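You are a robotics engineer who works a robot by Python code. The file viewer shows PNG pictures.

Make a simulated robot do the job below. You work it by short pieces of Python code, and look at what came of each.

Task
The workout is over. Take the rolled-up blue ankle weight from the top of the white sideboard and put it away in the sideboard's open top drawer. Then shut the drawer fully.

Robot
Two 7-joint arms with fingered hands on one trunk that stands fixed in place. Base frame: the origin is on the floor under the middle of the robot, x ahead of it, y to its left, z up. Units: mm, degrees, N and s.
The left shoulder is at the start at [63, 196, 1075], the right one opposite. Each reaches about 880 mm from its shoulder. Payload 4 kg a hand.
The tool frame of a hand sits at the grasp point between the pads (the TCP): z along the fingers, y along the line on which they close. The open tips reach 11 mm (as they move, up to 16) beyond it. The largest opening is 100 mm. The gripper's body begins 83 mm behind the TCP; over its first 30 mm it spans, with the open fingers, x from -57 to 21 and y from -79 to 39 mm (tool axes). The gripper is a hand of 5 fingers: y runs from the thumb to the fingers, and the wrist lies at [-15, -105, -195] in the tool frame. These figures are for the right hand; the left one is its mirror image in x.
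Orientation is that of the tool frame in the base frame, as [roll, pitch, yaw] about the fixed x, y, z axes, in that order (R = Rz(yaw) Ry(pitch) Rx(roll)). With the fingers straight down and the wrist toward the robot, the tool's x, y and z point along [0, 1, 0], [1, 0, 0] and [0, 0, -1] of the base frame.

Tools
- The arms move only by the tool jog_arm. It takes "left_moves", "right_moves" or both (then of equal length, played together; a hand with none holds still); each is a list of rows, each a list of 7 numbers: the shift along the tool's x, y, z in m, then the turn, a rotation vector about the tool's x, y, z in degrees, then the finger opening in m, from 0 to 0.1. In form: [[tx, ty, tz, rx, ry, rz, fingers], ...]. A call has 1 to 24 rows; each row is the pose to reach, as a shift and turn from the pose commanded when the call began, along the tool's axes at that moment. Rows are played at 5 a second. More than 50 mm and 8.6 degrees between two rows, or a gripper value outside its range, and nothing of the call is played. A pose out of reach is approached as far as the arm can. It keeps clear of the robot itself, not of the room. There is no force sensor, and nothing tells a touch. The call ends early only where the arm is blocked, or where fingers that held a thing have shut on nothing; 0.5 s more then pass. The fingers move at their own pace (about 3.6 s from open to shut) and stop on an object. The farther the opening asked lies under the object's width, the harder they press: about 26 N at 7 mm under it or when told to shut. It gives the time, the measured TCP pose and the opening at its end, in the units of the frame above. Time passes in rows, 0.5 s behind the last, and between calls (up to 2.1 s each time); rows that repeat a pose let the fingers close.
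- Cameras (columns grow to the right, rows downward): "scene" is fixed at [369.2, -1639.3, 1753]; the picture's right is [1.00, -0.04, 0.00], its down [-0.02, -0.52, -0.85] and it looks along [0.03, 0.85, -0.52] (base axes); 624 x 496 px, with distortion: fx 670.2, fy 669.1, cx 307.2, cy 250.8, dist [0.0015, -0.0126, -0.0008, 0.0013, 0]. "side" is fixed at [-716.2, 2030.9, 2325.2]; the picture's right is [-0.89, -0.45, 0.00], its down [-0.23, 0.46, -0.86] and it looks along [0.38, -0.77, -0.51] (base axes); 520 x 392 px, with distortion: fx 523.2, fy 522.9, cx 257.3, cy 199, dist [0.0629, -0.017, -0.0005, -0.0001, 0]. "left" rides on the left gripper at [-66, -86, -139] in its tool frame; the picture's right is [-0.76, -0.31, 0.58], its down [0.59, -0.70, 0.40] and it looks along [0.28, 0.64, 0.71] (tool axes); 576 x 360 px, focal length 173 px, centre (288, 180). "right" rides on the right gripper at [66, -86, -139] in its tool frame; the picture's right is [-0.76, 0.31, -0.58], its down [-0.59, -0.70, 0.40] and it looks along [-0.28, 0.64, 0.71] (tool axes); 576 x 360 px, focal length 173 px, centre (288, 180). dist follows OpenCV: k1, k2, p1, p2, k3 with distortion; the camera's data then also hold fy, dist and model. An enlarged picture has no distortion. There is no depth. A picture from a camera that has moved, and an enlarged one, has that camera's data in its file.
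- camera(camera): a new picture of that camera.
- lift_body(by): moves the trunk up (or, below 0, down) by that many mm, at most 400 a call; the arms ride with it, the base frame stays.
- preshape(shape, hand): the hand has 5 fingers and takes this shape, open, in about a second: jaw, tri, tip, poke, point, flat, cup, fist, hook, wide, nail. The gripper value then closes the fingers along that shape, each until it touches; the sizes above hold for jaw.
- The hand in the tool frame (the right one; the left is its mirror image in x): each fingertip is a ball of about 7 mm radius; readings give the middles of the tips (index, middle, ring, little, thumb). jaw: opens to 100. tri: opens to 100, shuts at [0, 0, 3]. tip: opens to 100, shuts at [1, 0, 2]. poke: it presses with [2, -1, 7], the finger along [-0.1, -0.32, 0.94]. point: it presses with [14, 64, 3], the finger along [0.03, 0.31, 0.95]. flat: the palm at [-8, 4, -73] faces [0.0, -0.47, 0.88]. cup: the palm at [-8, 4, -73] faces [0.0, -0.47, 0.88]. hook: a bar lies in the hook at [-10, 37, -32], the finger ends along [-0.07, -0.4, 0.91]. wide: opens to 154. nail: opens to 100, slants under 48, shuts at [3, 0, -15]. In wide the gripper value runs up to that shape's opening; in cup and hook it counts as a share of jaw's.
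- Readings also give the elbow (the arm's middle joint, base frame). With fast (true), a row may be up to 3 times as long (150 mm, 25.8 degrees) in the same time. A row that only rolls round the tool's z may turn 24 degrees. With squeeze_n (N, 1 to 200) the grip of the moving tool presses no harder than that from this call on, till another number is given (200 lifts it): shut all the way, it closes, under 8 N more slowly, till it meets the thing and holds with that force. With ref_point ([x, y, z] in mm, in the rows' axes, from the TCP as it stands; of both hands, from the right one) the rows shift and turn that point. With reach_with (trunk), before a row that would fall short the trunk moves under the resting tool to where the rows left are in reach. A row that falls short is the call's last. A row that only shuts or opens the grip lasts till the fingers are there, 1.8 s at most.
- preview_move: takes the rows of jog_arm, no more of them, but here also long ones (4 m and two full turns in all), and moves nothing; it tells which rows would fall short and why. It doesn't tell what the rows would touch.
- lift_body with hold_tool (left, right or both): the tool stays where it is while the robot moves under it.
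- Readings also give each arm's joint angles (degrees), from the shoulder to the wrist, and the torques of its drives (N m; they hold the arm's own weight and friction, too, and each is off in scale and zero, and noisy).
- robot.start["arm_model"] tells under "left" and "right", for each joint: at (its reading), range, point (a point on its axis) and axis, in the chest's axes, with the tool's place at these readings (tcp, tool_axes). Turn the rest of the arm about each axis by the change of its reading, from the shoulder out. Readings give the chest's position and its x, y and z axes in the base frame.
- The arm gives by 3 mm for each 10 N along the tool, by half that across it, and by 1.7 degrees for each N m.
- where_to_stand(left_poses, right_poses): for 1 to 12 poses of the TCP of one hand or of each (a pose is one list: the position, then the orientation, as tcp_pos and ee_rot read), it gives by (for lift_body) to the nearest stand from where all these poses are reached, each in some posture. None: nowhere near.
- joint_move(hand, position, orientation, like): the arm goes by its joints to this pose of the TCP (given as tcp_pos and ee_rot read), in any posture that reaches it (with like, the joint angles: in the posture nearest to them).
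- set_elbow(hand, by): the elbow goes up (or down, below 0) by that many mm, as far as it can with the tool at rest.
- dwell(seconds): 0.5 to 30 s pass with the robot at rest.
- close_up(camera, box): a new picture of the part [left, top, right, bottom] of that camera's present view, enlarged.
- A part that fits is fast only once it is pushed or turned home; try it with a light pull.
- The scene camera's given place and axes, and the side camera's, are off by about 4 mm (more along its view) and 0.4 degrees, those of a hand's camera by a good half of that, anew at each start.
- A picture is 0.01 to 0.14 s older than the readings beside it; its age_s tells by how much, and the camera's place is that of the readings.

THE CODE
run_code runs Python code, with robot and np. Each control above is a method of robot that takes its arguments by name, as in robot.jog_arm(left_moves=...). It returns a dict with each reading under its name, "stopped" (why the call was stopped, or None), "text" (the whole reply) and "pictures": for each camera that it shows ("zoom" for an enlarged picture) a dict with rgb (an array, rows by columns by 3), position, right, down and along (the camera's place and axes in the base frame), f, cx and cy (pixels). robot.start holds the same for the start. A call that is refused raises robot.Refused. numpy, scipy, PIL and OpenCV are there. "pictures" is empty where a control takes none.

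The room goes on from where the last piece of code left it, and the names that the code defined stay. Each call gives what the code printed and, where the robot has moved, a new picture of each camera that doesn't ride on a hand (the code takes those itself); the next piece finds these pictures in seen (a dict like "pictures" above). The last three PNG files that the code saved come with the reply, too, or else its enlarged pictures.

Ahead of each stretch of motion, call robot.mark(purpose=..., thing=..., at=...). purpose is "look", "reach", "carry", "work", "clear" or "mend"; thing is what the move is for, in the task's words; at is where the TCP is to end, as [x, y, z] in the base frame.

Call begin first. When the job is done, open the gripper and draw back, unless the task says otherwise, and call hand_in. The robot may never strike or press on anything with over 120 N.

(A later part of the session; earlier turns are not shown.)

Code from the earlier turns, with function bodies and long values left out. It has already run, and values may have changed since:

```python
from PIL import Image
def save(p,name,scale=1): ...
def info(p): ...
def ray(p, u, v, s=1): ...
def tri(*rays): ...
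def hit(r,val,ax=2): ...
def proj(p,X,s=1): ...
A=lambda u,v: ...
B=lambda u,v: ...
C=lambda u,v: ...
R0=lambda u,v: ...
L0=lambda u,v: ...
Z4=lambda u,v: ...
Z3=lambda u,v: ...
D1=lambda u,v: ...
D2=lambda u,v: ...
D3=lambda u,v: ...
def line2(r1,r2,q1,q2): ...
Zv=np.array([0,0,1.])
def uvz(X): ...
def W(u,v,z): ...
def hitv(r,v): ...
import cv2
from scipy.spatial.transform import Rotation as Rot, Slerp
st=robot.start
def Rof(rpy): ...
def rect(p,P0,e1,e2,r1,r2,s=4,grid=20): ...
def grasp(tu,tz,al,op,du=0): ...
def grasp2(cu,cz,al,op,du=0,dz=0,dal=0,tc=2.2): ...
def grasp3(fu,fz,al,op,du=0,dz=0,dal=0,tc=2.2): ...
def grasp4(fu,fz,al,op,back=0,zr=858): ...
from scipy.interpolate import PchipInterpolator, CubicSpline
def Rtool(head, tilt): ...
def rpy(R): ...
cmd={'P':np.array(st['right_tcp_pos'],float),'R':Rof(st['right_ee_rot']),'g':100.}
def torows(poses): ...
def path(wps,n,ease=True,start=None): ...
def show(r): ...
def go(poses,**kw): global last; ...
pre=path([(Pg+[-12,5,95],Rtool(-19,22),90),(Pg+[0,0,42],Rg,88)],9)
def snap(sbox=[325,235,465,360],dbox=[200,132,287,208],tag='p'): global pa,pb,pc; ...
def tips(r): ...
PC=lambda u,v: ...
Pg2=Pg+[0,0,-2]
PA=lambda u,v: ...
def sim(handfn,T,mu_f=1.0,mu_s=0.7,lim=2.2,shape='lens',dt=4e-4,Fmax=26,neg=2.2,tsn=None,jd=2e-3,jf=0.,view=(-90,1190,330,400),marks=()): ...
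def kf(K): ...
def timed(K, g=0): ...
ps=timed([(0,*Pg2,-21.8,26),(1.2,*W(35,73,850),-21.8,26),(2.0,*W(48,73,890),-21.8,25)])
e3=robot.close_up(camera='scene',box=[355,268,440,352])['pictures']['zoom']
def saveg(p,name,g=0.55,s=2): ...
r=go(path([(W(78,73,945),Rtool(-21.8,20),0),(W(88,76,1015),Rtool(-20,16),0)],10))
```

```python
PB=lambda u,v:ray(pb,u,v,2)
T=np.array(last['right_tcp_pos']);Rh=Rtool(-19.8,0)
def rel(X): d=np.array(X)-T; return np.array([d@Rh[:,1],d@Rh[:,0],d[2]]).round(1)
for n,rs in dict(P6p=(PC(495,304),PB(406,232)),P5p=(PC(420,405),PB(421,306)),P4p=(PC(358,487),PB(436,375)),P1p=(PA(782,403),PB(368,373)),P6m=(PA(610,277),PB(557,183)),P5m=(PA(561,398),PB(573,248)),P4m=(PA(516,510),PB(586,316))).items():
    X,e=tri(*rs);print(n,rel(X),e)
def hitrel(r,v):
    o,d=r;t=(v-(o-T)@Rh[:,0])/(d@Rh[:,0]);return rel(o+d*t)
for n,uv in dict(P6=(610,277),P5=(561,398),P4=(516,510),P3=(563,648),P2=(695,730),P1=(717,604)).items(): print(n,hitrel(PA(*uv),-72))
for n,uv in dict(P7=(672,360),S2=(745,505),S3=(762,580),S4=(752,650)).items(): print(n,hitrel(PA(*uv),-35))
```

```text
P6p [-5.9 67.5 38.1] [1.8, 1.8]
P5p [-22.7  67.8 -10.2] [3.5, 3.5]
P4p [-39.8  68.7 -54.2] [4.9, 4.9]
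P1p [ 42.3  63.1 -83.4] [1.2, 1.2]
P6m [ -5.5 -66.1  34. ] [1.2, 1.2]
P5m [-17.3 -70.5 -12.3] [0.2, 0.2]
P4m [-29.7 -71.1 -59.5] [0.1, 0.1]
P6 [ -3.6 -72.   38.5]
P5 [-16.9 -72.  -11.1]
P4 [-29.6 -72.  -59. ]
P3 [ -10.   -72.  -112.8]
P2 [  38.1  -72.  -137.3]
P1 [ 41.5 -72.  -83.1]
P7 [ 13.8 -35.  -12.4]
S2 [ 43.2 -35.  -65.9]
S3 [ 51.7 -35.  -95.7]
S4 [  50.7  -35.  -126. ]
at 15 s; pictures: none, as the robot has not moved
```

```python
print('ring PIP ctr',hitrel(PA(728,215),-36),'mid PIP out',hitrel(PA(778,200),-5),'idx PIP out',hitrel(PA(787,180),14),'MCP',hitrel(PA(714,25),14))
am=st['arm_model']['right']
def fk(q):
    pts=np.array(am['point']+[am['tcp']],float);ax=np.array(am['axis']+am['tool_axes'],float)
    for i in range(7):
        Rr=Rot.from_rotvec(ax[i]/np.linalg.norm(ax[i])*np.radians(q[i]-am['at'][i])).as_matrix()
        pts[i+1:]=(pts[i+1:]-pts[i])@Rr.T+pts[i];ax[i+1:]=ax[i+1:]@Rr.T
    return pts,ax
def ikpath(q,poses,cp=None,ca=None):
    cp=np.array(last['chest position']) if cp is None else cp;Ca=np.array(last['chest axes'] if ca is None else ca);q=np.array(q,float);out=[]
    lo,hi=np.array(am['range']).T
    for P,R,g in poses:
        for it in range(30):
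            pts,ax=fk(q);pts=pts@Ca+cp;ax=ax@Ca
            e=np.r_[(P-pts[7])/1000,Rot.from_matrix(R@ax[7:]).as_rotvec()]
            J=np.array([np.r_[np.cross(ax[i],(pts[7]-pts[i])/1000),ax[i]] for i in range(7)]).T
            q=np.clip(q+np.degrees(np.linalg.pinv(J)@e)*0.4,lo,hi)
        out.append((q.copy(),pts,ax,np.linalg.norm(e)))
    return out
Yd=-180
carry=path([(np.array([540,-290,1005.]),Rtool(-9,16),0),(np.array([478,Yd-6,945.]),Rtool(0,15),0),(np.array([476,Yd,880.]),Rtool(0,15),0)],13)
down=path([(np.array([478,Yd,810.]),Rtool(0,15),0),(np.array([503,Yd,728.]),Rtool(0,15),0),(np.array([470,Yd,690.]),Rtool(0,8),0),(np.array([430,Yd,644.]),Rtool(0,0),0)],16,start=carry[-1])
for (P,R,g),(q,pts,ax,e) in zip(carry+down,ikpath(last['right_joint angles'],carry+down)):
    print(P.round(),q.round(),'elbow',pts[3].round(),'wrist',pts[5].round(),'ax6',ax[5].round(2),round(e,4))
# check of the emulation on the past motion
o=ikpath([29.2,66.9,-17.9,120.8,20.7,-70.6,60.7],path([(W(78,73,945),Rtool(-21.8,20),0),(W(88,76,1015),Rtool(-20,16),0)],10,start=(W(48,73,890),Rtool(-21.8,25),0)))
print(o[-1][0],o[-1][1][3])
o=ikpath(st['right_joint angles'],pre);print(o[-1][0],o[-1][1][3])
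```

```text
ring PIP ctr [ 28.2 -36.   47.7] mid PIP out [40.5 -5.  38.6] idx PIP out [40.7 14.  36.1] MCP [11.1 14.  91.1]
[ 610. -401. 1015.] [ 61.  58. -22. 107.  40. -90.  39.] elbow [ 232. -483.  983.] wrist [ 458. -365. 1173.] ax6 [ 0.11 -0.86  0.51] 0.0
[ 599. -385. 1014.] [ 61.  59. -22. 111.  41. -91.  41.] elbow [ 229. -484.  982.] wrist [ 447. -353. 1173.] ax6 [ 0.14 -0.84  0.52] 0.0
[ 586. -364. 1013.] [ 60.  59. -22. 115.  42. -92.  42.] elbow [ 226. -484.  979.] wrist [ 432. -336. 1172.] ax6 [ 0.19 -0.82  0.54] 0.0
[ 570. -338. 1011.] [ 59.  59. -22. 120.  43. -94.  44.] elbow [ 225. -484.  977.] wrist [ 415. -317. 1170.] ax6 [ 0.24 -0.79  0.56] 0.0
[ 552. -310. 1008.] [ 58.  58. -22. 125.  44. -96.  46.] elbow [ 226. -482.  973.] wrist [ 398. -296. 1166.] ax6 [ 0.3  -0.76  0.58] 0.0
[ 535. -281. 1003.] [ 58.  57. -22. 130.  44. -98.  49.] elbow [ 230. -478.  968.] wrist [ 379. -274. 1162.] ax6 [ 0.35 -0.72  0.6 ] 0.0
[ 514. -247.  993.] [  57.   55.  -24.  135.   44. -100.   51.] elbow [ 237. -471.  960.] wrist [ 359. -248. 1152.] ax6 [ 0.42 -0.66  0.62] 0.0
[ 494. -214.  976.] [  56.   53.  -27.  140.   43. -102.   54.] elbow [ 244. -462.  949.] wrist [ 340. -223. 1137.] ax6 [ 0.47 -0.61  0.64] 0.0
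[ 481. -192.  957.] [  55.   51.  -29.  143.   40. -103.   56.] elbow [ 246. -455.  937.] wrist [ 329. -206. 1118.] ax6 [ 0.51 -0.56  0.65] 0.0
[ 477. -184.  937.] [  52.   51.  -31.  144.   36. -101.   57.] elbow [ 239. -454.  927.] wrist [ 325. -199. 1098.] ax6 [ 0.52 -0.55  0.66] 0.0
[ 476. -181.  914.] [ 48.  52. -33. 144.  32. -98.  58.] elbow [ 227. -455.  917.] wrist [ 326. -197. 1074.] ax6 [ 0.52 -0.54  0.66] 0.0063
[ 476. -180.  893.] [ 45.  52. -35. 144.  28. -96.  58.] elbow [ 216. -457.  909.] wrist [ 325. -196. 1054.] ax6 [ 0.52 -0.53  0.67] 0.0049
[ 476. -180.  880.] [ 43.  53. -35. 144.  26. -94.  58.] elbow [ 209. -459.  905.] wrist [ 324. -195. 1041.] ax6 [ 0.52 -0.52  0.67] 0.0006
[ 476. -180.  873.] [ 42.  53. -36. 144.  25. -93.  59.] elbow [ 205. -460.  903.] wrist [ 324. -195. 1035.] ax6 [ 0.53 -0.52  0.67] 0.0
[ 476. -180.  863.] [ 40.  53. -37. 143.  23. -91.  59.] elbow [ 199. -460.  900.] wrist [ 324. -195. 1024.] ax6 [ 0.53 -0.52  0.67] 0.0
[ 476. -180.  849.] [ 38.  54. -38. 143.  21. -89.  59.] elbow [ 192. -461.  896.] wrist [ 324. -195. 1010.] ax6 [ 0.53 -0.51  0.68] 0.0
[ 477. -180.  832.] [ 36.  54. -39. 142.  18. -86.  60.] elbow [ 184. -462.  891.] wrist [ 325. -195.  993.] ax6 [ 0.53 -0.5   0.68] 0.0
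[ 478. -180.  813.] [ 33.  54. -40. 141.  15. -84.  60.] elbow [ 176. -462.  886.] wrist [ 326. -195.  974.] ax6 [ 0.54 -0.49  0.68] 0.0
[ 482. -180.  792.] [ 31.  54. -41. 138.  12. -81.  61.] elbow [ 169. -460.  880.] wrist [ 329. -195.  953.] ax6 [ 0.54 -0.49  0.69] 0.0
[ 490. -180.  770.] [ 30.  53. -43. 135.   9. -77.  61.] elbow [ 166. -456.  873.] wrist [ 338. -195.  931.] ax6 [ 0.54 -0.49  0.69] 0.0
[ 499. -180.  748.] [ 29.  51. -44. 131.   7. -74.  61.] elbow [ 164. -452.  866.] wrist [ 347. -195.  909.] ax6 [ 0.54 -0.48  0.69] 0.0
[ 503. -180.  727.] [ 27.  51. -45. 128.   5. -71.  62.] elbow [ 160. -448.  860.] wrist [ 351. -195.  889.] ax6 [ 0.54 -0.48  0.69] 0.0
[ 492. -180.  710.] [ 26.  51. -45. 128.   5. -71.  62.] elbow [ 155. -448.  858.] wrist [ 347. -195.  877.] ax6 [ 0.57 -0.47  0.67] 0.0
[ 475. -180.  695.] [ 25.  51. -46. 128.   7. -72.  62.] elbow [ 150. -450.  858.] wrist [ 340. -195.  871.] ax6 [ 0.61 -0.47  0.63] 0.0
[ 461. -180.  680.] [ 24.  51. -47. 128.   8. -72.  62.] elbow [ 146. -450.  857.] wrist [ 336. -195.  863.] ax6 [ 0.64 -0.47  0.6 ] 0.0
[ 450. -180.  667.] [ 23.  51. -47. 128.   9. -72.  62.] elbow [ 142. -451.  856.] wrist [ 332. -195.  855.] ax6 [ 0.67 -0.47  0.58] 0.0
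[ 441. -180.  657.] [ 22.  51. -48. 127.  10. -72.  62.] elbow [ 139. -451.  855.] wrist [ 329. -195.  848.] ax6 [ 0.68 -0.47  0.56] 0.0
[ 434. -180.  649.] [ 22.  51. -48. 127.  10. -72.  62.] elbow [ 137. -450.  854.] wrist [ 326. -195.  842.] ax6 [ 0.7  -0.47  0.54] 0.0
[ 430. -180.  644.] [ 21.  51. -48. 127.  10. -72.  62.] elbow [ 135. -450.  853.] wrist [ 325. -195.  839.] ax6 [ 0.7  -0.47  0.53] 0.0
[ 61.99  58.08 -22.62 105.2   39.45 -88.94  38.49] [ 234.01 -481.47  983.63]
[ 23.45  68.69 -17.49 124.23  16.29 -69.5   65.98] [ 125.98 -512.71  953.23]
at 15 s; pictures: none, as the robot has not moved
```

```python
def boxd(X,lo,hi): return np.linalg.norm(np.maximum(0,np.maximum(np.array(lo)-X,X-np.array(hi))),axis=-1)
def clear(pts,ax,xf=233):
    s=np.linspace(0,300,31)[:,None];F=pts[5]-ax[4]*s;d=boxd(F,(xf,-317,560),(xf+18,214,780))
    th=np.linspace(0,2*np.pi,24);e1=np.cross(ax[5],ax[4]);Dr=np.array([pts[5]+ax[5]*l+40*(np.cos(t)*e1+np.sin(t)*ax[4]) for l in(-45,0,45) for t in th])
    return round(d.min()),int(s[d.argmin(),0]),round(boxd(Dr,(xf,-317,560),(xf+18,214,780)).min())
for t1,t2,t3,zt in((8,10,0,644),(6,8,-5,648),(6,10,-8,648)):
    carry=path([(np.array([540,-290,1005.]),Rtool(-9,12),0),(np.array([480,Yd-6,945.]),Rtool(0,t1+1),0),(np.array([476,Yd,880.]),Rtool(0,t1),0)],13)
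    down=path([(np.array([478,Yd,810.]),Rtool(0,t1),0),(np.array([500,Yd,728.]),Rtool(0,t2),0),(np.array([470,Yd,690.]),Rtool(0,(t2+t3)/2),0),(np.array([432,Yd,zt]),Rtool(0,t3),0)],16,start=carry[-1])
    o=ikpath(last['right_joint angles'],carry+down);Q=np.array([x[0] for x in o])
    print(t1,t2,t3,Q[:,3].max(),Q[:,5].min(),o[-1][1][3],o[-1][1][5],[clear(x[1],x[2]) for x in o[-9::2]])
fa=robot.close_up(camera='scene',box=[180,140,400,315])['pictures']['zoom']
pts,ax=ikpath(last['right_joint angles'],[(cmd['P'],cmd['R'],0)])[0][1:3]
im=cv2.resize(np.ascontiguousarray(fa['rgb']).astype(np.uint8),None,fx=2,fy=2,interpolation=cv2.INTER_CUBIC)
for s in (0,70,140,210,280):
    X=pts[5]-ax[4]*s;q=proj(fa,X,2);cv2.circle(im,(int(q[0]),int(q[1])),int(2*fa['f']*40/((X-fa['position'])@fa['along'])),(0,255,0),1)
Image.fromarray(im).save('fa.png')
```

```text
8 10 0 140.53899026558148 -106.40154096944205 [ 135.89 -449.37  852.17] [ 326.76 -195.02  838.95] [(108, 190, 121), (86, 180, 93), (73, 160, 69), (61, 150, 49), (55, 150, 37)]
6 8 -5 139.3083282859733 -107.63215093593483 [ 149.16 -446.57  853.74] [ 344.15 -195.02  851.38] [(112, 200, 129), (90, 180, 103), (79, 170, 85), (69, 160, 68), (63, 160, 58)]
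6 10 -8 139.3083282859733 -107.63215093593483 [ 156.71 -444.05  853.96] [ 354.91 -195.02  855.7 ] [(109, 190, 124), (88, 180, 98), (81, 170, 88), (72, 170, 76), (66, 160, 69)]
at 15 s; pictures: fa.png
```

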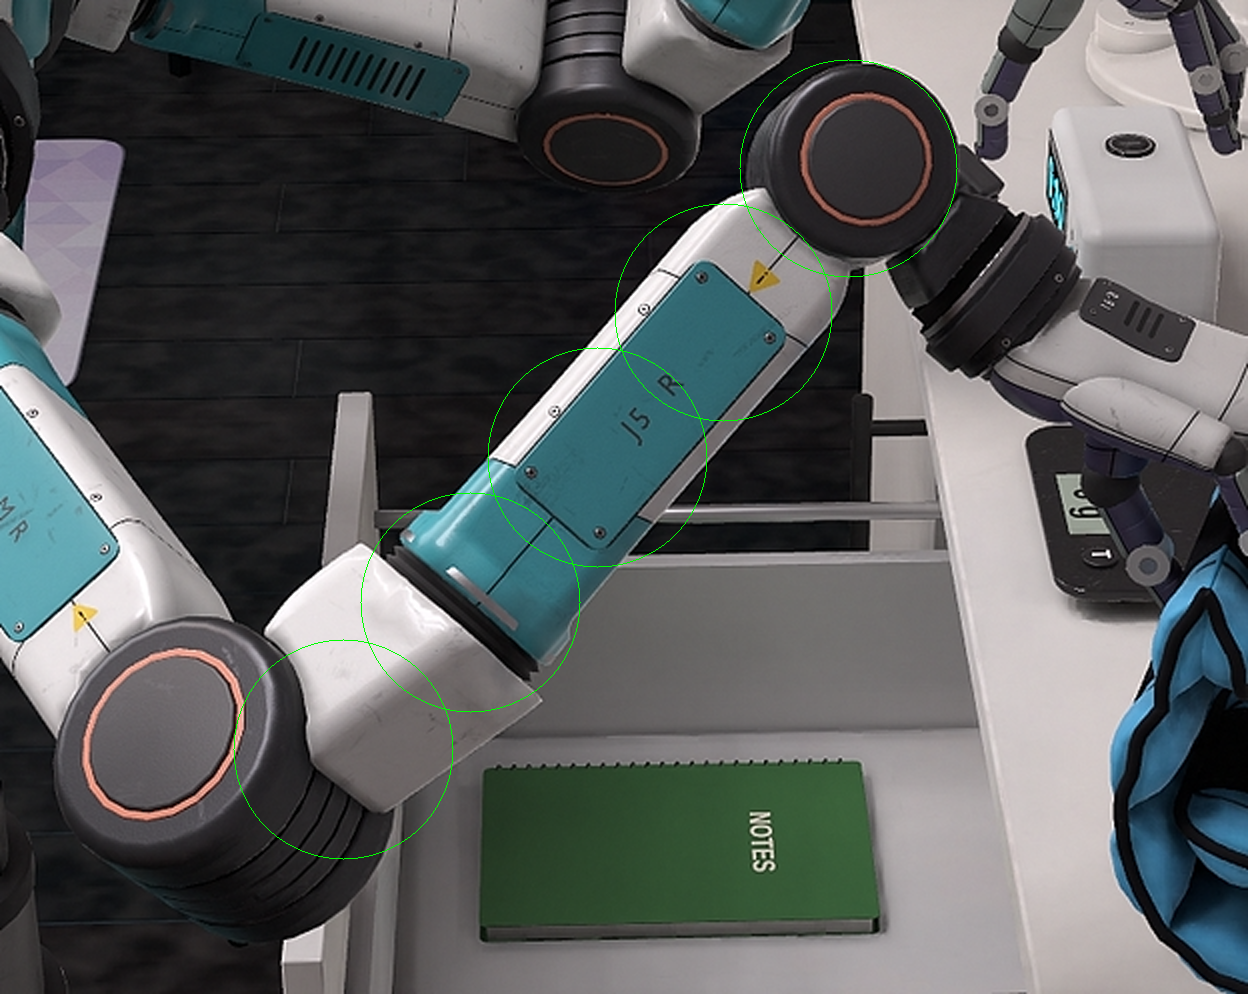

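```python
robot.mark(purpose='carry',thing='rolled-up blue ankle weight',at=[432,-180,648])
carry=path([(np.array([535,-290,1005.]),Rtool(-9,12),0),(np.array([478,Yd-7,948.]),Rtool(0,8),0),(np.array([474,Yd,865.]),Rtool(0,7),0)],15)
r=go(carry)
snap(sbox=[215,180,415,350],dbox=[170,150,300,270])
```

```text
stopped None t 18.0
  right_tcp_pos [470.4, -181.4, 866.0]
  right_ee_rot [173.0, 0.0, 90.2]
  right_gripper_width 21.9
  right_fingertips [[5.2, 20.3, 4.4], [-9.8, 20.0, 2.7], [-27.7, 21.1, -0.1], [-43.0, 19.2, -10.7], [0.1, -27.0, 3.5]]
  right_joint angles [50.7, 55.2, -42.6, 140.5, 36.0, -94.2, 61.8]
  right_joint torques [14.0, 6.17, 8.81, 4.14, -1.82, 0.75, 0.07]
  right_elbow [222.2, -467.0, 930.4]
  chest position [43.4, -0.1, 1077.0]
  left_tcp_pos [621.9, 55.8, 989.8]
  cmd [ 474. -180.  865.] [173.   0.  90.]
at 18 s; pictures: scene, side, pa.png, pb.png, pc.png
```

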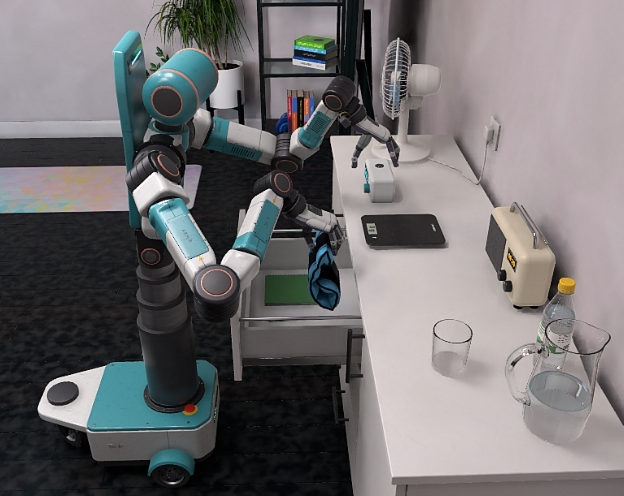

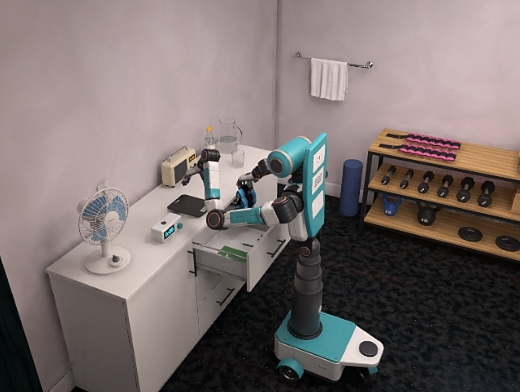

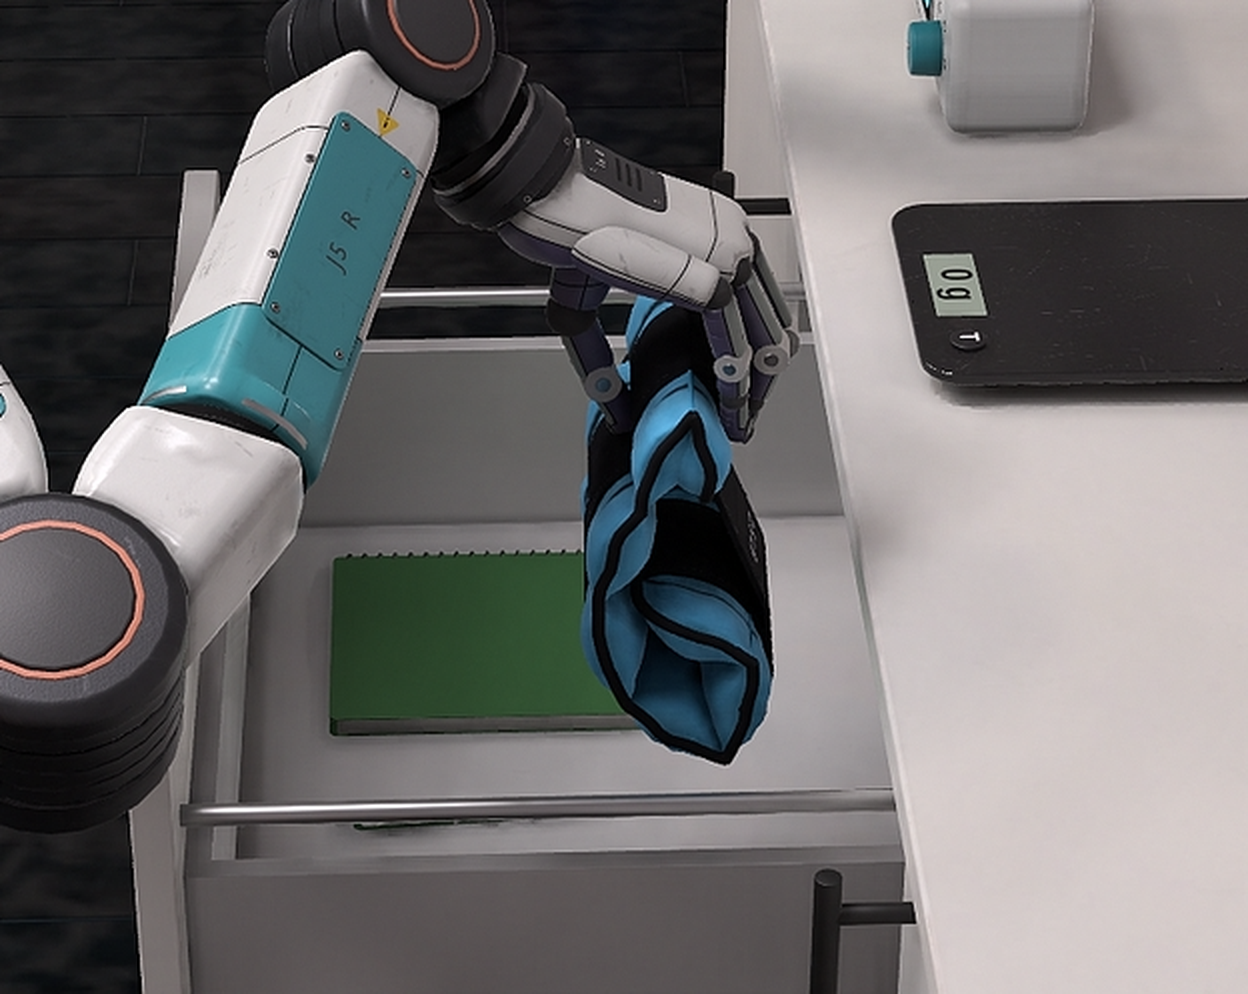

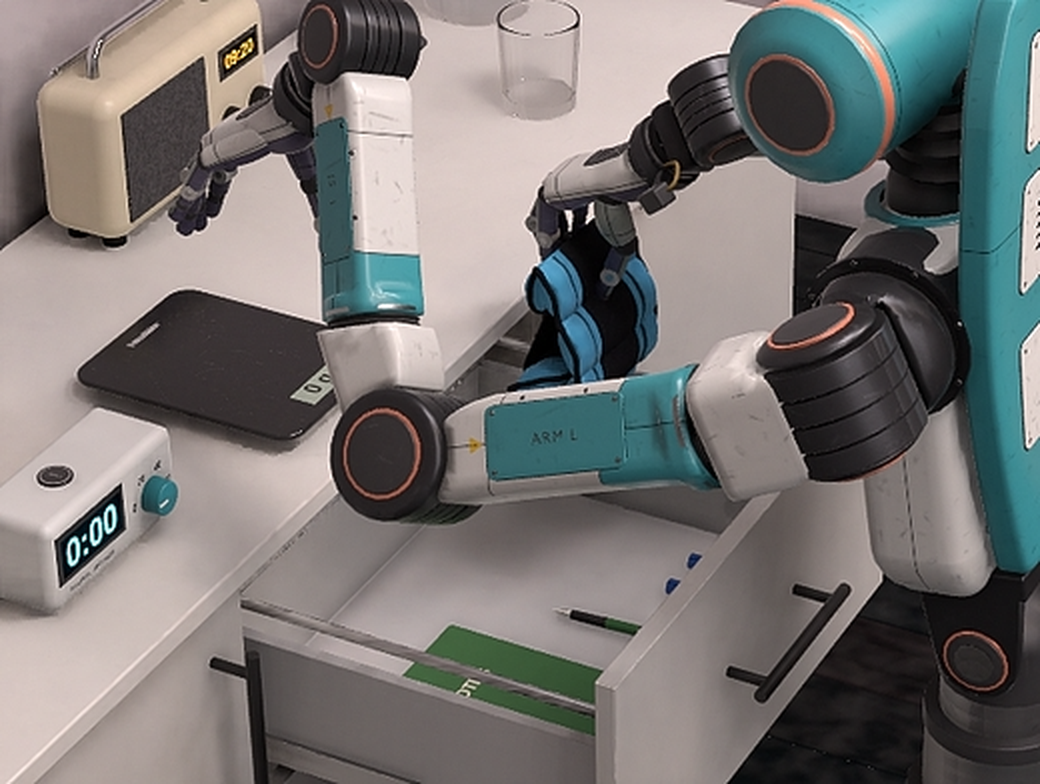

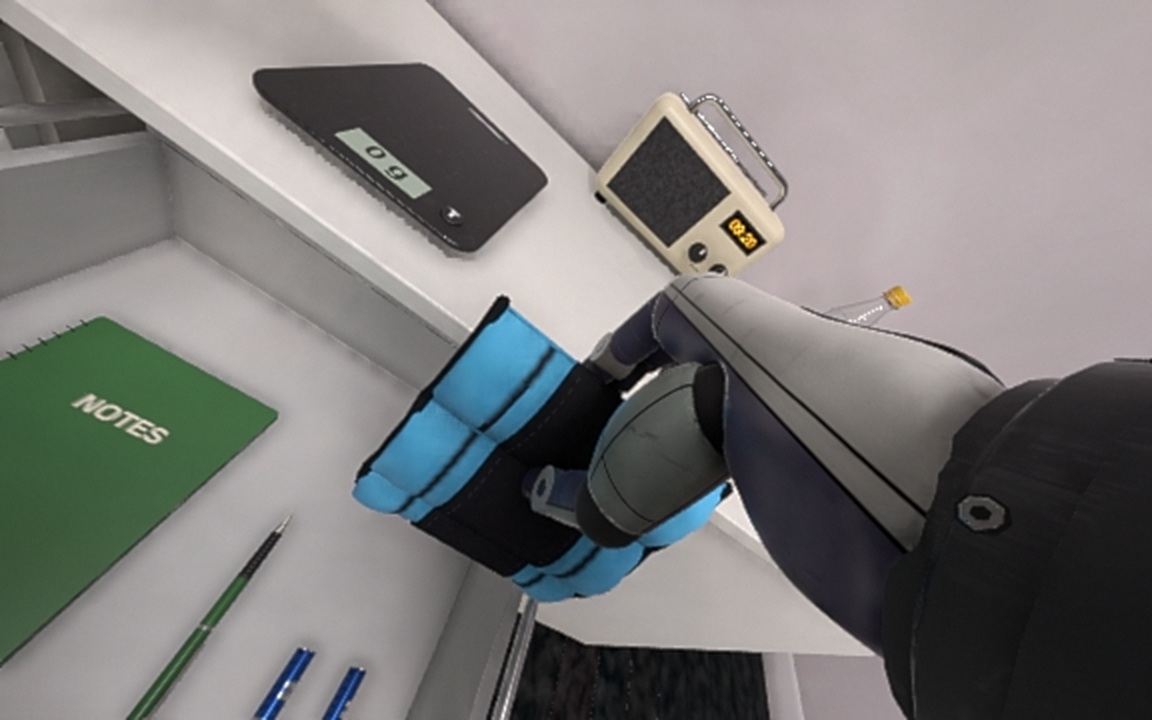

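```python
T=np.array(last['right_tcp_pos']);Rh=Rtool(0,0)
print(info(pc))
print('pen tip',tri(PC(291,514),Z4(520,292)),tri(PC(291,514),D3(300,167)),'pen mid',hit(PC(206,627),587),hit(PC(135,718),587))
print('bat',hit(PC(306,650),588),hit(PC(358,669),588),'nb',tri(PC(276,413),Z3(376,247)))
print('floor corner',tri(PC(174,236),R0(80,185)))
for z in (578,582): print([hit(PC(*uv),z) for uv in((174,236),(420,392),(470,563),(400,718))])
print('top edge',hit(PC(0,0),801),hit(PC(470,312),801),hit(PC(470,332),782))
for n,rs in dict(P6p=(PC(503,300),PB(533,272)),P5p=(PC(425,400),PB(555,320)),P4p=(PC(362,472),PB(577,368))).items():
    X,e=tri(*rs);print(n,X,e)
for n,uv in dict(P6=(695,418),P5=(645,495),P4=(598,598),P3=(622,695),P2=(726,760),P1=(753,662)).items(): print(n,hit(PA(*uv),-252,1))
print('knuckle',hit(PA(798,345),-185,1),'MCP',hit(PA(748,215),-180,1))
pen_ref=pc
```

```text
{'position': array([ 369. , -113.1,  992.5]), 'right': array([ 0.23, -0.76,  0.61]), 'down': array([-0.65, -0.59, -0.48]), 'along': array([ 0.72, -0.28, -0.63]), 'f': 173.2, 'cx': 288.0, 'cy': 180.0, 'age_s': 0.027}
pen tip (array([446. , -87.3, 588.1]), [4.6, 4.6]) (array([442.6, -88.6, 578.9]), [0.6, 0.6]) pen mid [362.1 -94.9 587. ] [316.4 -97.1 587. ]
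bat [ 368.  -162.3  588. ] [ 367.8 -205.4  588. ] nb (array([513.7, -16.5, 576.8]), [2.5, 2.5])
floor corner (array([607.4, 168.3, 585.9]), [0.4, 0.4])
[array([612.4, 174.1, 578. ]), array([ 612.5, -110.9,  578. ]), array([ 471. , -261.9,  578. ]), array([ 349.4, -258.6,  578. ])]
[array([610. , 171.4, 582. ]), array([ 610.1, -110.9,  582. ]), array([ 470. , -260.5,  582. ]), array([ 349.6, -257.2,  582. ])]
top edge [538.  152.9 801. ] [ 558.3 -105.1  801. ] [ 559.5 -113.8  782. ]
P6p [ 477.7 -116.2  902.3] [2.5, 2.5]
P5p [ 452.  -114.9  861.5] [6.9, 6.9]
P4p [ 429.2 -111.7  824.4] [6.9, 6.9]
P6 [ 471.7 -252.   900.8]
P5 [ 451.1 -252.   863.1]
P4 [ 431.4 -252.   811.2]
P3 [ 442.  -252.   759.9]
P2 [ 488.1 -252.   723.4]
P1 [ 498.9 -252.   775.9]
knuckle [ 520.8 -185.   895.6] MCP [ 498.1 -180.   957.4]
at 18 s; pictures: none, as the robot has not moved
```

```python
Yd=-175
down=path([(np.array([480,Yd,815.]),Rtool(0,11),0),(np.array([490,Yd,755.]),Rtool(0,16),0),(np.array([502,Yd,722.]),Rtool(0,17),0),(np.array([478,Yd,697.]),Rtool(0,12),0),(np.array([450,Yd,671.]),Rtool(0,5),0),(np.array([432,Yd,648.]),Rtool(0,0),0)],20)
o=ikpath(last['right_joint angles'],down)
cl=[clear(x[1],x[2]) for x in o];print(cl[-10:])
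for P,R,g in down[6:14]: print(P.round(),(P+R@[0,54,-24]).round(),(P+R@[0,52,-40]).round(),(P+R@[0,40,-87]).round())
if min(c_[0] for c_ in cl)>58:
    r=go(down)
    snap(sbox=[205,215,405,385],dbox=[170,190,300,290])
```

```text
[(92, 160, 81), (85, 160, 72), (82, 160, 66), (80, 150, 60), (78, 150, 56), (76, 150, 52), (73, 150, 49), (70, 150, 46), (68, 150, 43), (66, 150, 42)]
[ 483. -175.  791.] [ 530. -175.  827.] [ 525. -175.  842.] [ 502. -175.  885.]
[ 486. -175.  775.] [ 532. -175.  812.] [ 526. -175.  827.] [ 503. -175.  870.]
[ 489. -175.  759.] [ 534. -175.  797.] [ 528. -175.  812.] [ 504. -175.  854.]
[ 495. -175.  742.] [ 540. -175.  781.] [ 533. -175.  796.] [ 508. -175.  837.]
[ 501. -175.  726.] [ 546. -175.  765.] [ 540. -175.  780.] [ 514. -175.  821.]
[ 498. -175.  713.] [ 543. -175.  751.] [ 536. -175.  766.] [ 512. -175.  808.]
[ 484. -175.  702.] [ 531. -175.  737.] [ 525. -175.  753.] [ 503. -175.  796.]
[ 472. -175.  691.] [ 520. -175.  725.] [ 516. -175.  740.] [ 495. -175.  784.]
stopped None t 22.4
  right_tcp_pos [430.2, -175.6, 651.5]
  right_ee_rot [-179.9, 0.0, 89.7]
  right_gripper_width 21.2
  right_fingertips [[8.3, 19.7, 4.3], [-12.7, 20.1, 4.1], [-27.7, 21.1, -0.1], [-43.0, 20.7, -11.0], [-0.6, -27.1, 4.3]]
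  right_joint angles [29.0, 53.9, -56.6, 127.4, 11.7, -73.2, 67.5]
  right_joint torques [7.92, 5.92, 4.55, 7.27, -0.27, 0.43, -0.12]
  right_elbow [156.1, -459.3, 869.8]
  chest position [43.4, -1.2, 1076.5]
  left_tcp_pos [622.9, 55.5, 992.0]
  cmd [ 432. -175.  648.] [180.   0.  90.]
at 22 s; pictures: scene, side, pa.png, pb.png, pc.png
```

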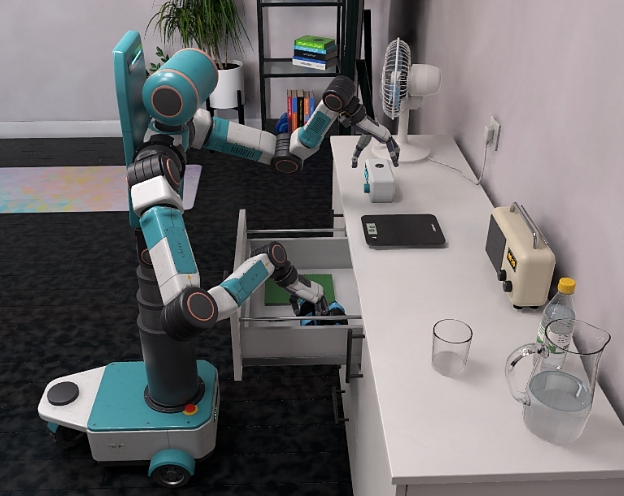

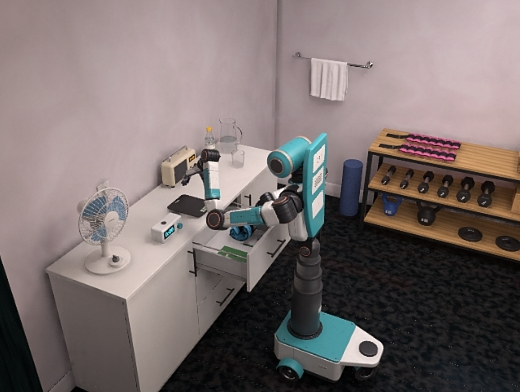

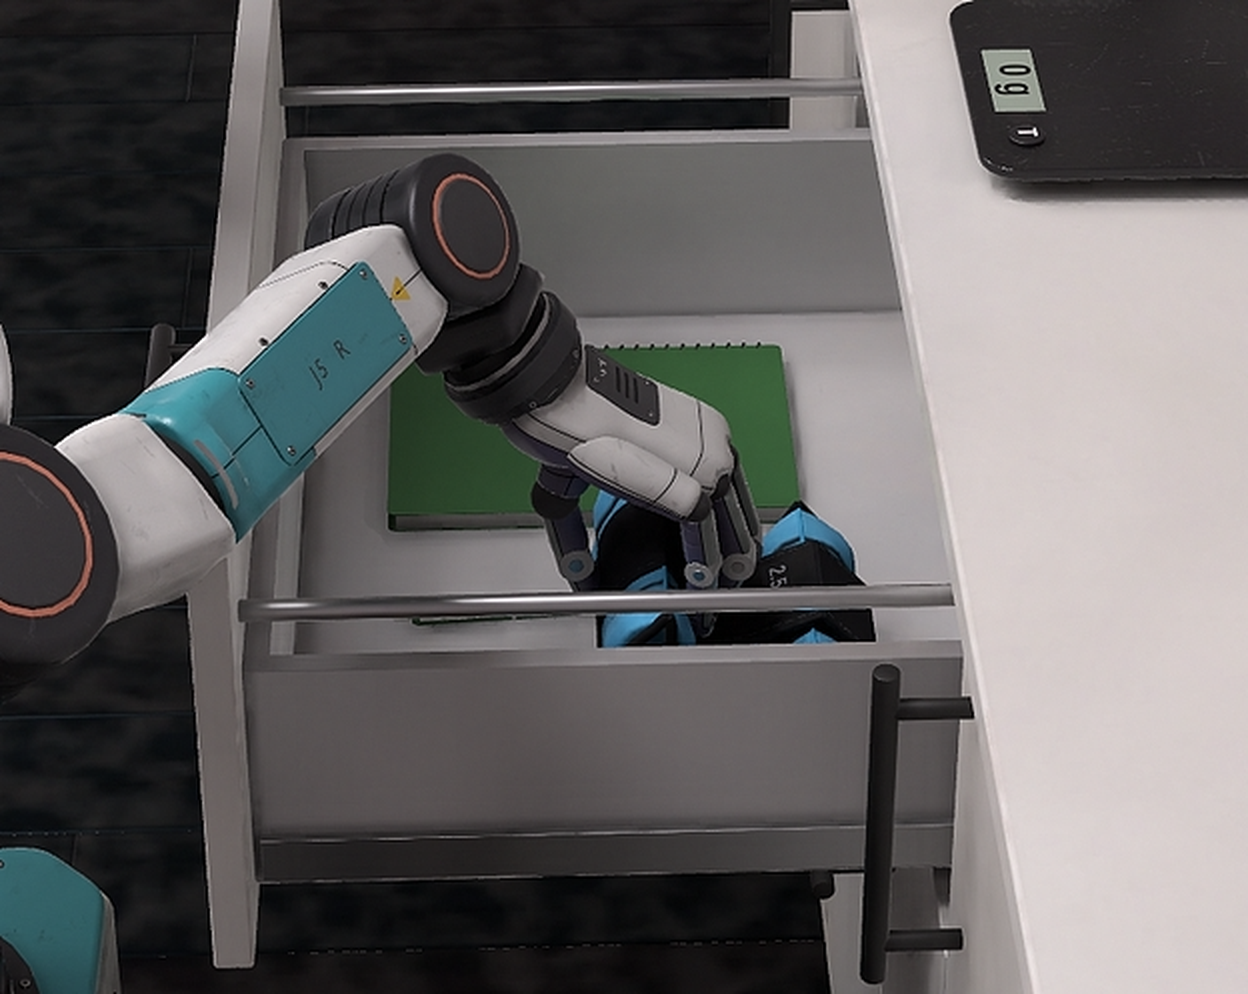

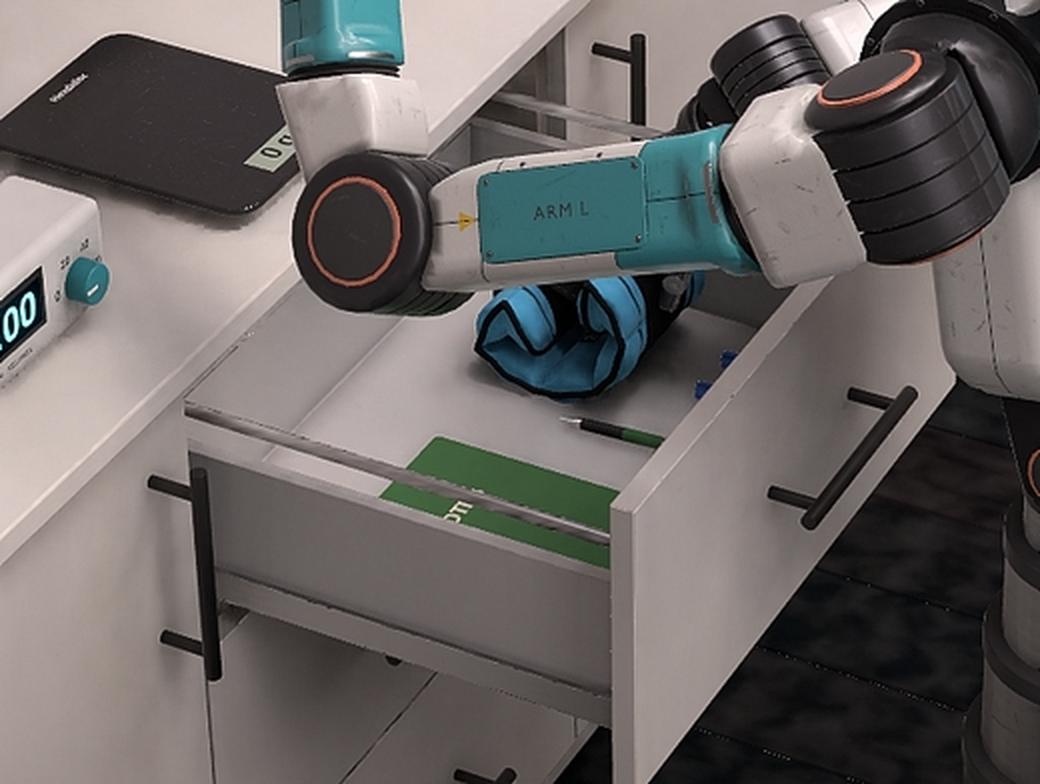

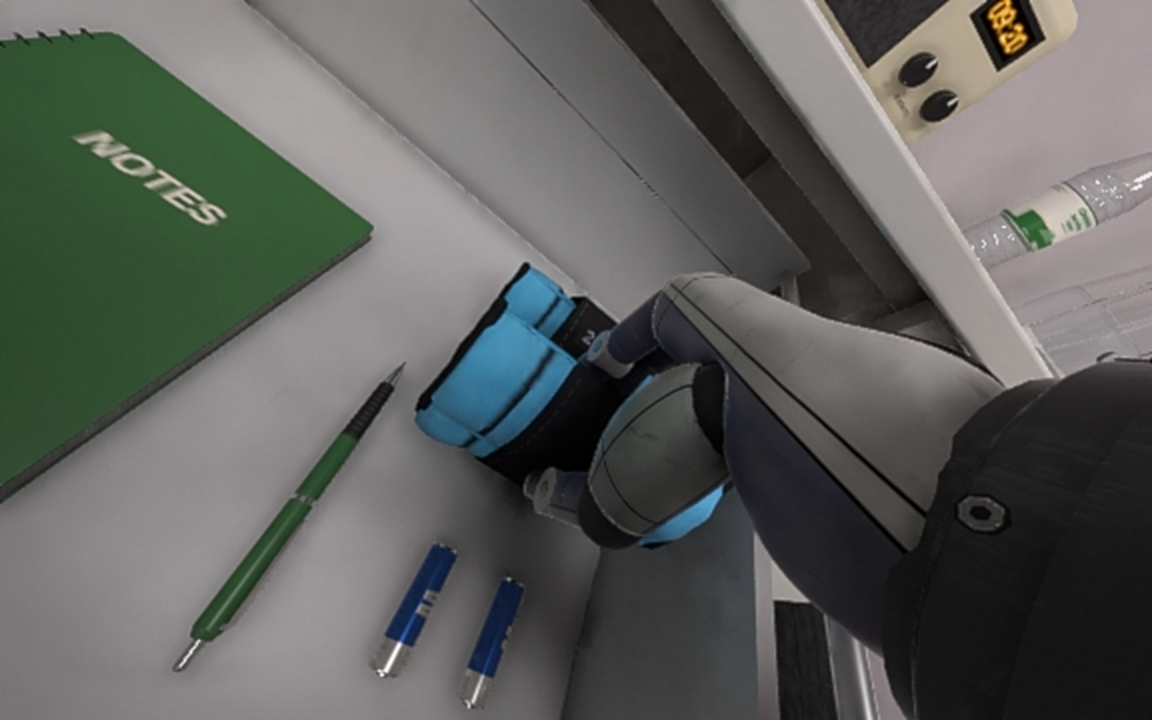

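```python
e4=robot.close_up(camera='side',box=[220,215,262,247])['pictures']['zoom']
im=rect(e4,np.array([0,-110.,0]),np.array([1.,0,0]),-Zv,(350,580),(-700,-560),s=5,grid=10);Image.fromarray(im).save('g.png')
for n,uv in dict(P2=(477,348),P3=(531,391),P4=(596,391),P5=(621,342),P6=(586,287),P1=(505,300),P0=(540,351),P7=(588,331)).items(): print(n,hit(PB(*uv),-110,1))
print('pen tip',tri(PC(405,362),ray(pen_ref,291,514,2)),'bat',tri(PC(444,548),ray(pen_ref,306,650,2)),tri(PC(513,580),ray(pen_ref,358,669,2)))
print([hit(PC(*uv),586) for uv in((405,362),(176,669),(444,548),(384,668),(513,580),(472,702))])
ref2=pc
print(last['text'])
```

```text
P2 [ 530.9 -110.   610.9]
P3 [ 486.5 -110.   586.5]
P4 [ 432.7 -110.   603.5]
P5 [ 411.8 -110.   653. ]
P6 [ 439.5 -110.   692. ]
P1 [ 506.2 -110.   660.7]
P0 [ 478.2 -110.   624.5]
P7 [ 438.4 -110.   654.3]
pen tip (array([441. , -90.6, 591.7]), [1.4, 1.4]) bat (array([ 368.1, -160.7,  600.1]), [0.2, 0.2]) (array([ 368.7, -203.1,  596.1]), [1.0, 1.0])
[array([443.9, -91.5, 586. ]), array([ 305. , -100.9,  586. ]), array([ 370. , -164.5,  586. ]), array([ 322.1, -165.4,  586. ]), array([ 370.8, -207.5,  586. ]), array([ 321.3, -210. ,  586. ])]
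t: 22.4
left_tcp_pos: [622.9, 55.5, 992.0]
left_ee_rot: [-179.9, 0.0, 90.0]
left_gripper_width: 100.0
left_shape: jaw
left_fingertips: [[-6.0, 55.0, 0.0], [10.3, 56.6, 3.5], [28.2, 58.2, 0.2], [42.7, 53.3, -20.9], [0.5, -58.0, 2.2]]
left_joint angles: [72.6, 9.0, -31.2, 96.7, 23.2, -115.0, 35.5]
left_joint torques: [23.01, -1.74, 5.3, 0.72, -0.54, 0.7, 0.05]
left_elbow: [381.5, 233.2, 952.5]
right_tcp_pos: [430.2, -175.6, 651.5]
right_ee_rot: [-179.9, 0.0, 89.7]
right_gripper_width: 21.2
right_shape: jaw
right_fingertips: [[8.3, 19.7, 4.3], [-12.7, 20.1, 4.1], [-27.7, 21.1, -0.1], [-43.0, 20.7, -11.0], [-0.6, -27.1, 4.3]]
right_joint angles: [29.0, 53.9, -56.6, 127.4, 11.7, -73.2, 67.5]
right_joint torques: [7.92, 5.92, 4.55, 7.27, -0.27, 0.43, -0.12]
right_elbow: [156.1, -459.3, 869.8]
right joints allow a turn about the tool's z of: [80.0, -250.0]
trunk travel left (down, up): [-274.0, 473.0]
chest position: [43.4, -1.2, 1076.5]
chest axes: [[0.9897, 0.0001, -0.1434], [0.0, 1.0, 0.0003], [0.1434, -0.0003, 0.9897]]
at 22 s; pictures: g.png
```

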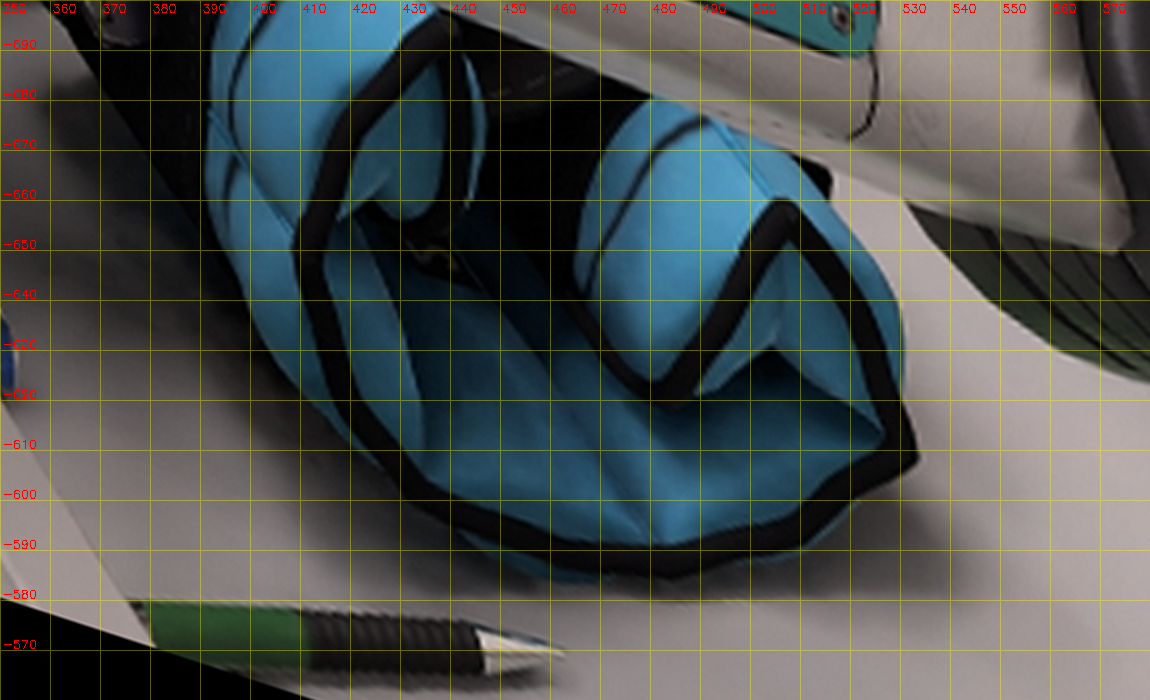

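```python
def Rpush(phi,t,head=0): return Rot.from_euler('x',phi,degrees=True).as_matrix()@Rtool(head,t)
Prel=np.array([419,Yd,641.]);Rrel=Rtool(0,-3)
o=ikpath(last['right_joint angles'],[(Prel,Rrel,70)]);qrel=o[0][0];print(clear(o[0][1],o[0][2]))
for lift,phi,t,hd,yp in((170,0,30,0,-220),(170,15,30,10,-200),(200,10,28,10,-180),(200,0,28,15,-180)):
    cp=np.array(last['chest position'])+[0,0,lift];s0=(Prel+[0,0,lift],Rrel,70);Rp=Rpush(phi,t,hd)
    ps=path([(np.array([300,(Yd+yp)/2,max(830,641+lift)]),Rpush(phi*.3,t*.3,hd*.3),70),(np.array([175,yp,822.]),Rpush(phi*.7,t*.7,hd*.7),70),(np.array([160,yp,725.]),Rp,70)],14,start=s0)
    ps+=path([(np.array([500,yp,720.]),Rp,70)],10,start=ps[-1])
    o=ikpath(qrel,ps,cp=cp);Q=np.array([x[0] for x in o])
    print(lift,phi,t,hd,'min',Q.min(0).round(),'max',Q.max(0).round(),'err',max(x[3] for x in o).round(4),'elbow',o[13][1][3].round(),'wrist',o[13][1][5].round(),'end elbow',o[-1][1][3].round())
```

```text
(65, 140, 39)
170 0 30 0 min [-17.  48. -76.  98. -85. -79.  68.] max [ 27.  73. -57. 144.  12. -46. 124.] err 0.0312 elbow [ -14. -473. 1052.] wrist [ -29. -235.  841.] end elbow [ 128. -435. 1003.]
170 15 30 10 min [-19.  50. -74.  93. -99. -73.  68.] max [ 27.  76. -57. 144.  12. -29. 146.] err 0.0124 elbow [  -9. -483. 1066.] wrist [ -23. -276.  825.] end elbow [ 122. -442. 1009.]
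200 10 28 10 min [-17.  45. -75.  89. -94. -73.  68.] max [ 27.  69. -57. 142.  11. -30. 137.] err 0.0 elbow [ -12. -465. 1070.] wrist [ -19. -247.  838.] end elbow [ 133. -421. 1022.]
200 0 28 15 min [-14.  46. -78.  91. -90. -73.  68.] max [ 27.  68. -58. 142.  11. -31. 124.] err 0.0 elbow [  -4. -468. 1072.] wrist [ -14. -242.  848.] end elbow [ 142. -425. 1028.]
at 22 s; pictures: none, as the robot has not moved
```

```python
robot.mark(purpose='clear',thing='rolled-up blue ankle weight',at=[419,-175,841])
ps=[(P,R,72) for P,R,g in path([(Prel,Rrel,72)],7)]
r=go(ps)
snap(sbox=[205,215,405,385],dbox=[195,200,285,268])
```

```text
stopped None t 24.9
  right_tcp_pos [417.5, -176.6, 641.9]
  right_ee_rot [-176.8, 0.0, 90.1]
  right_gripper_width 69.1
  right_fingertips [[5.9, 43.3, 3.8], [-10.9, 43.1, 2.2], [-27.8, 44.7, -0.2], [-43.2, 44.0, -16.2], [-0.1, -44.5, 2.7]]
  right_joint angles [28.6, 53.9, -57.0, 127.1, 13.9, -73.7, 66.6]
  right_joint torques [7.93, 6.97, 5.0, 6.45, -0.73, 0.22, -0.1]
  right_elbow [154.1, -459.1, 872.4]
  chest position [42.4, -0.3, 1077.6]
  left_tcp_pos [621.9, 55.5, 992.2]
  cmd [ 419. -175.  641.] [-177.    0.   90.]
at 25 s; pictures: scene, side, pa.png, pb.png, pc.png
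```

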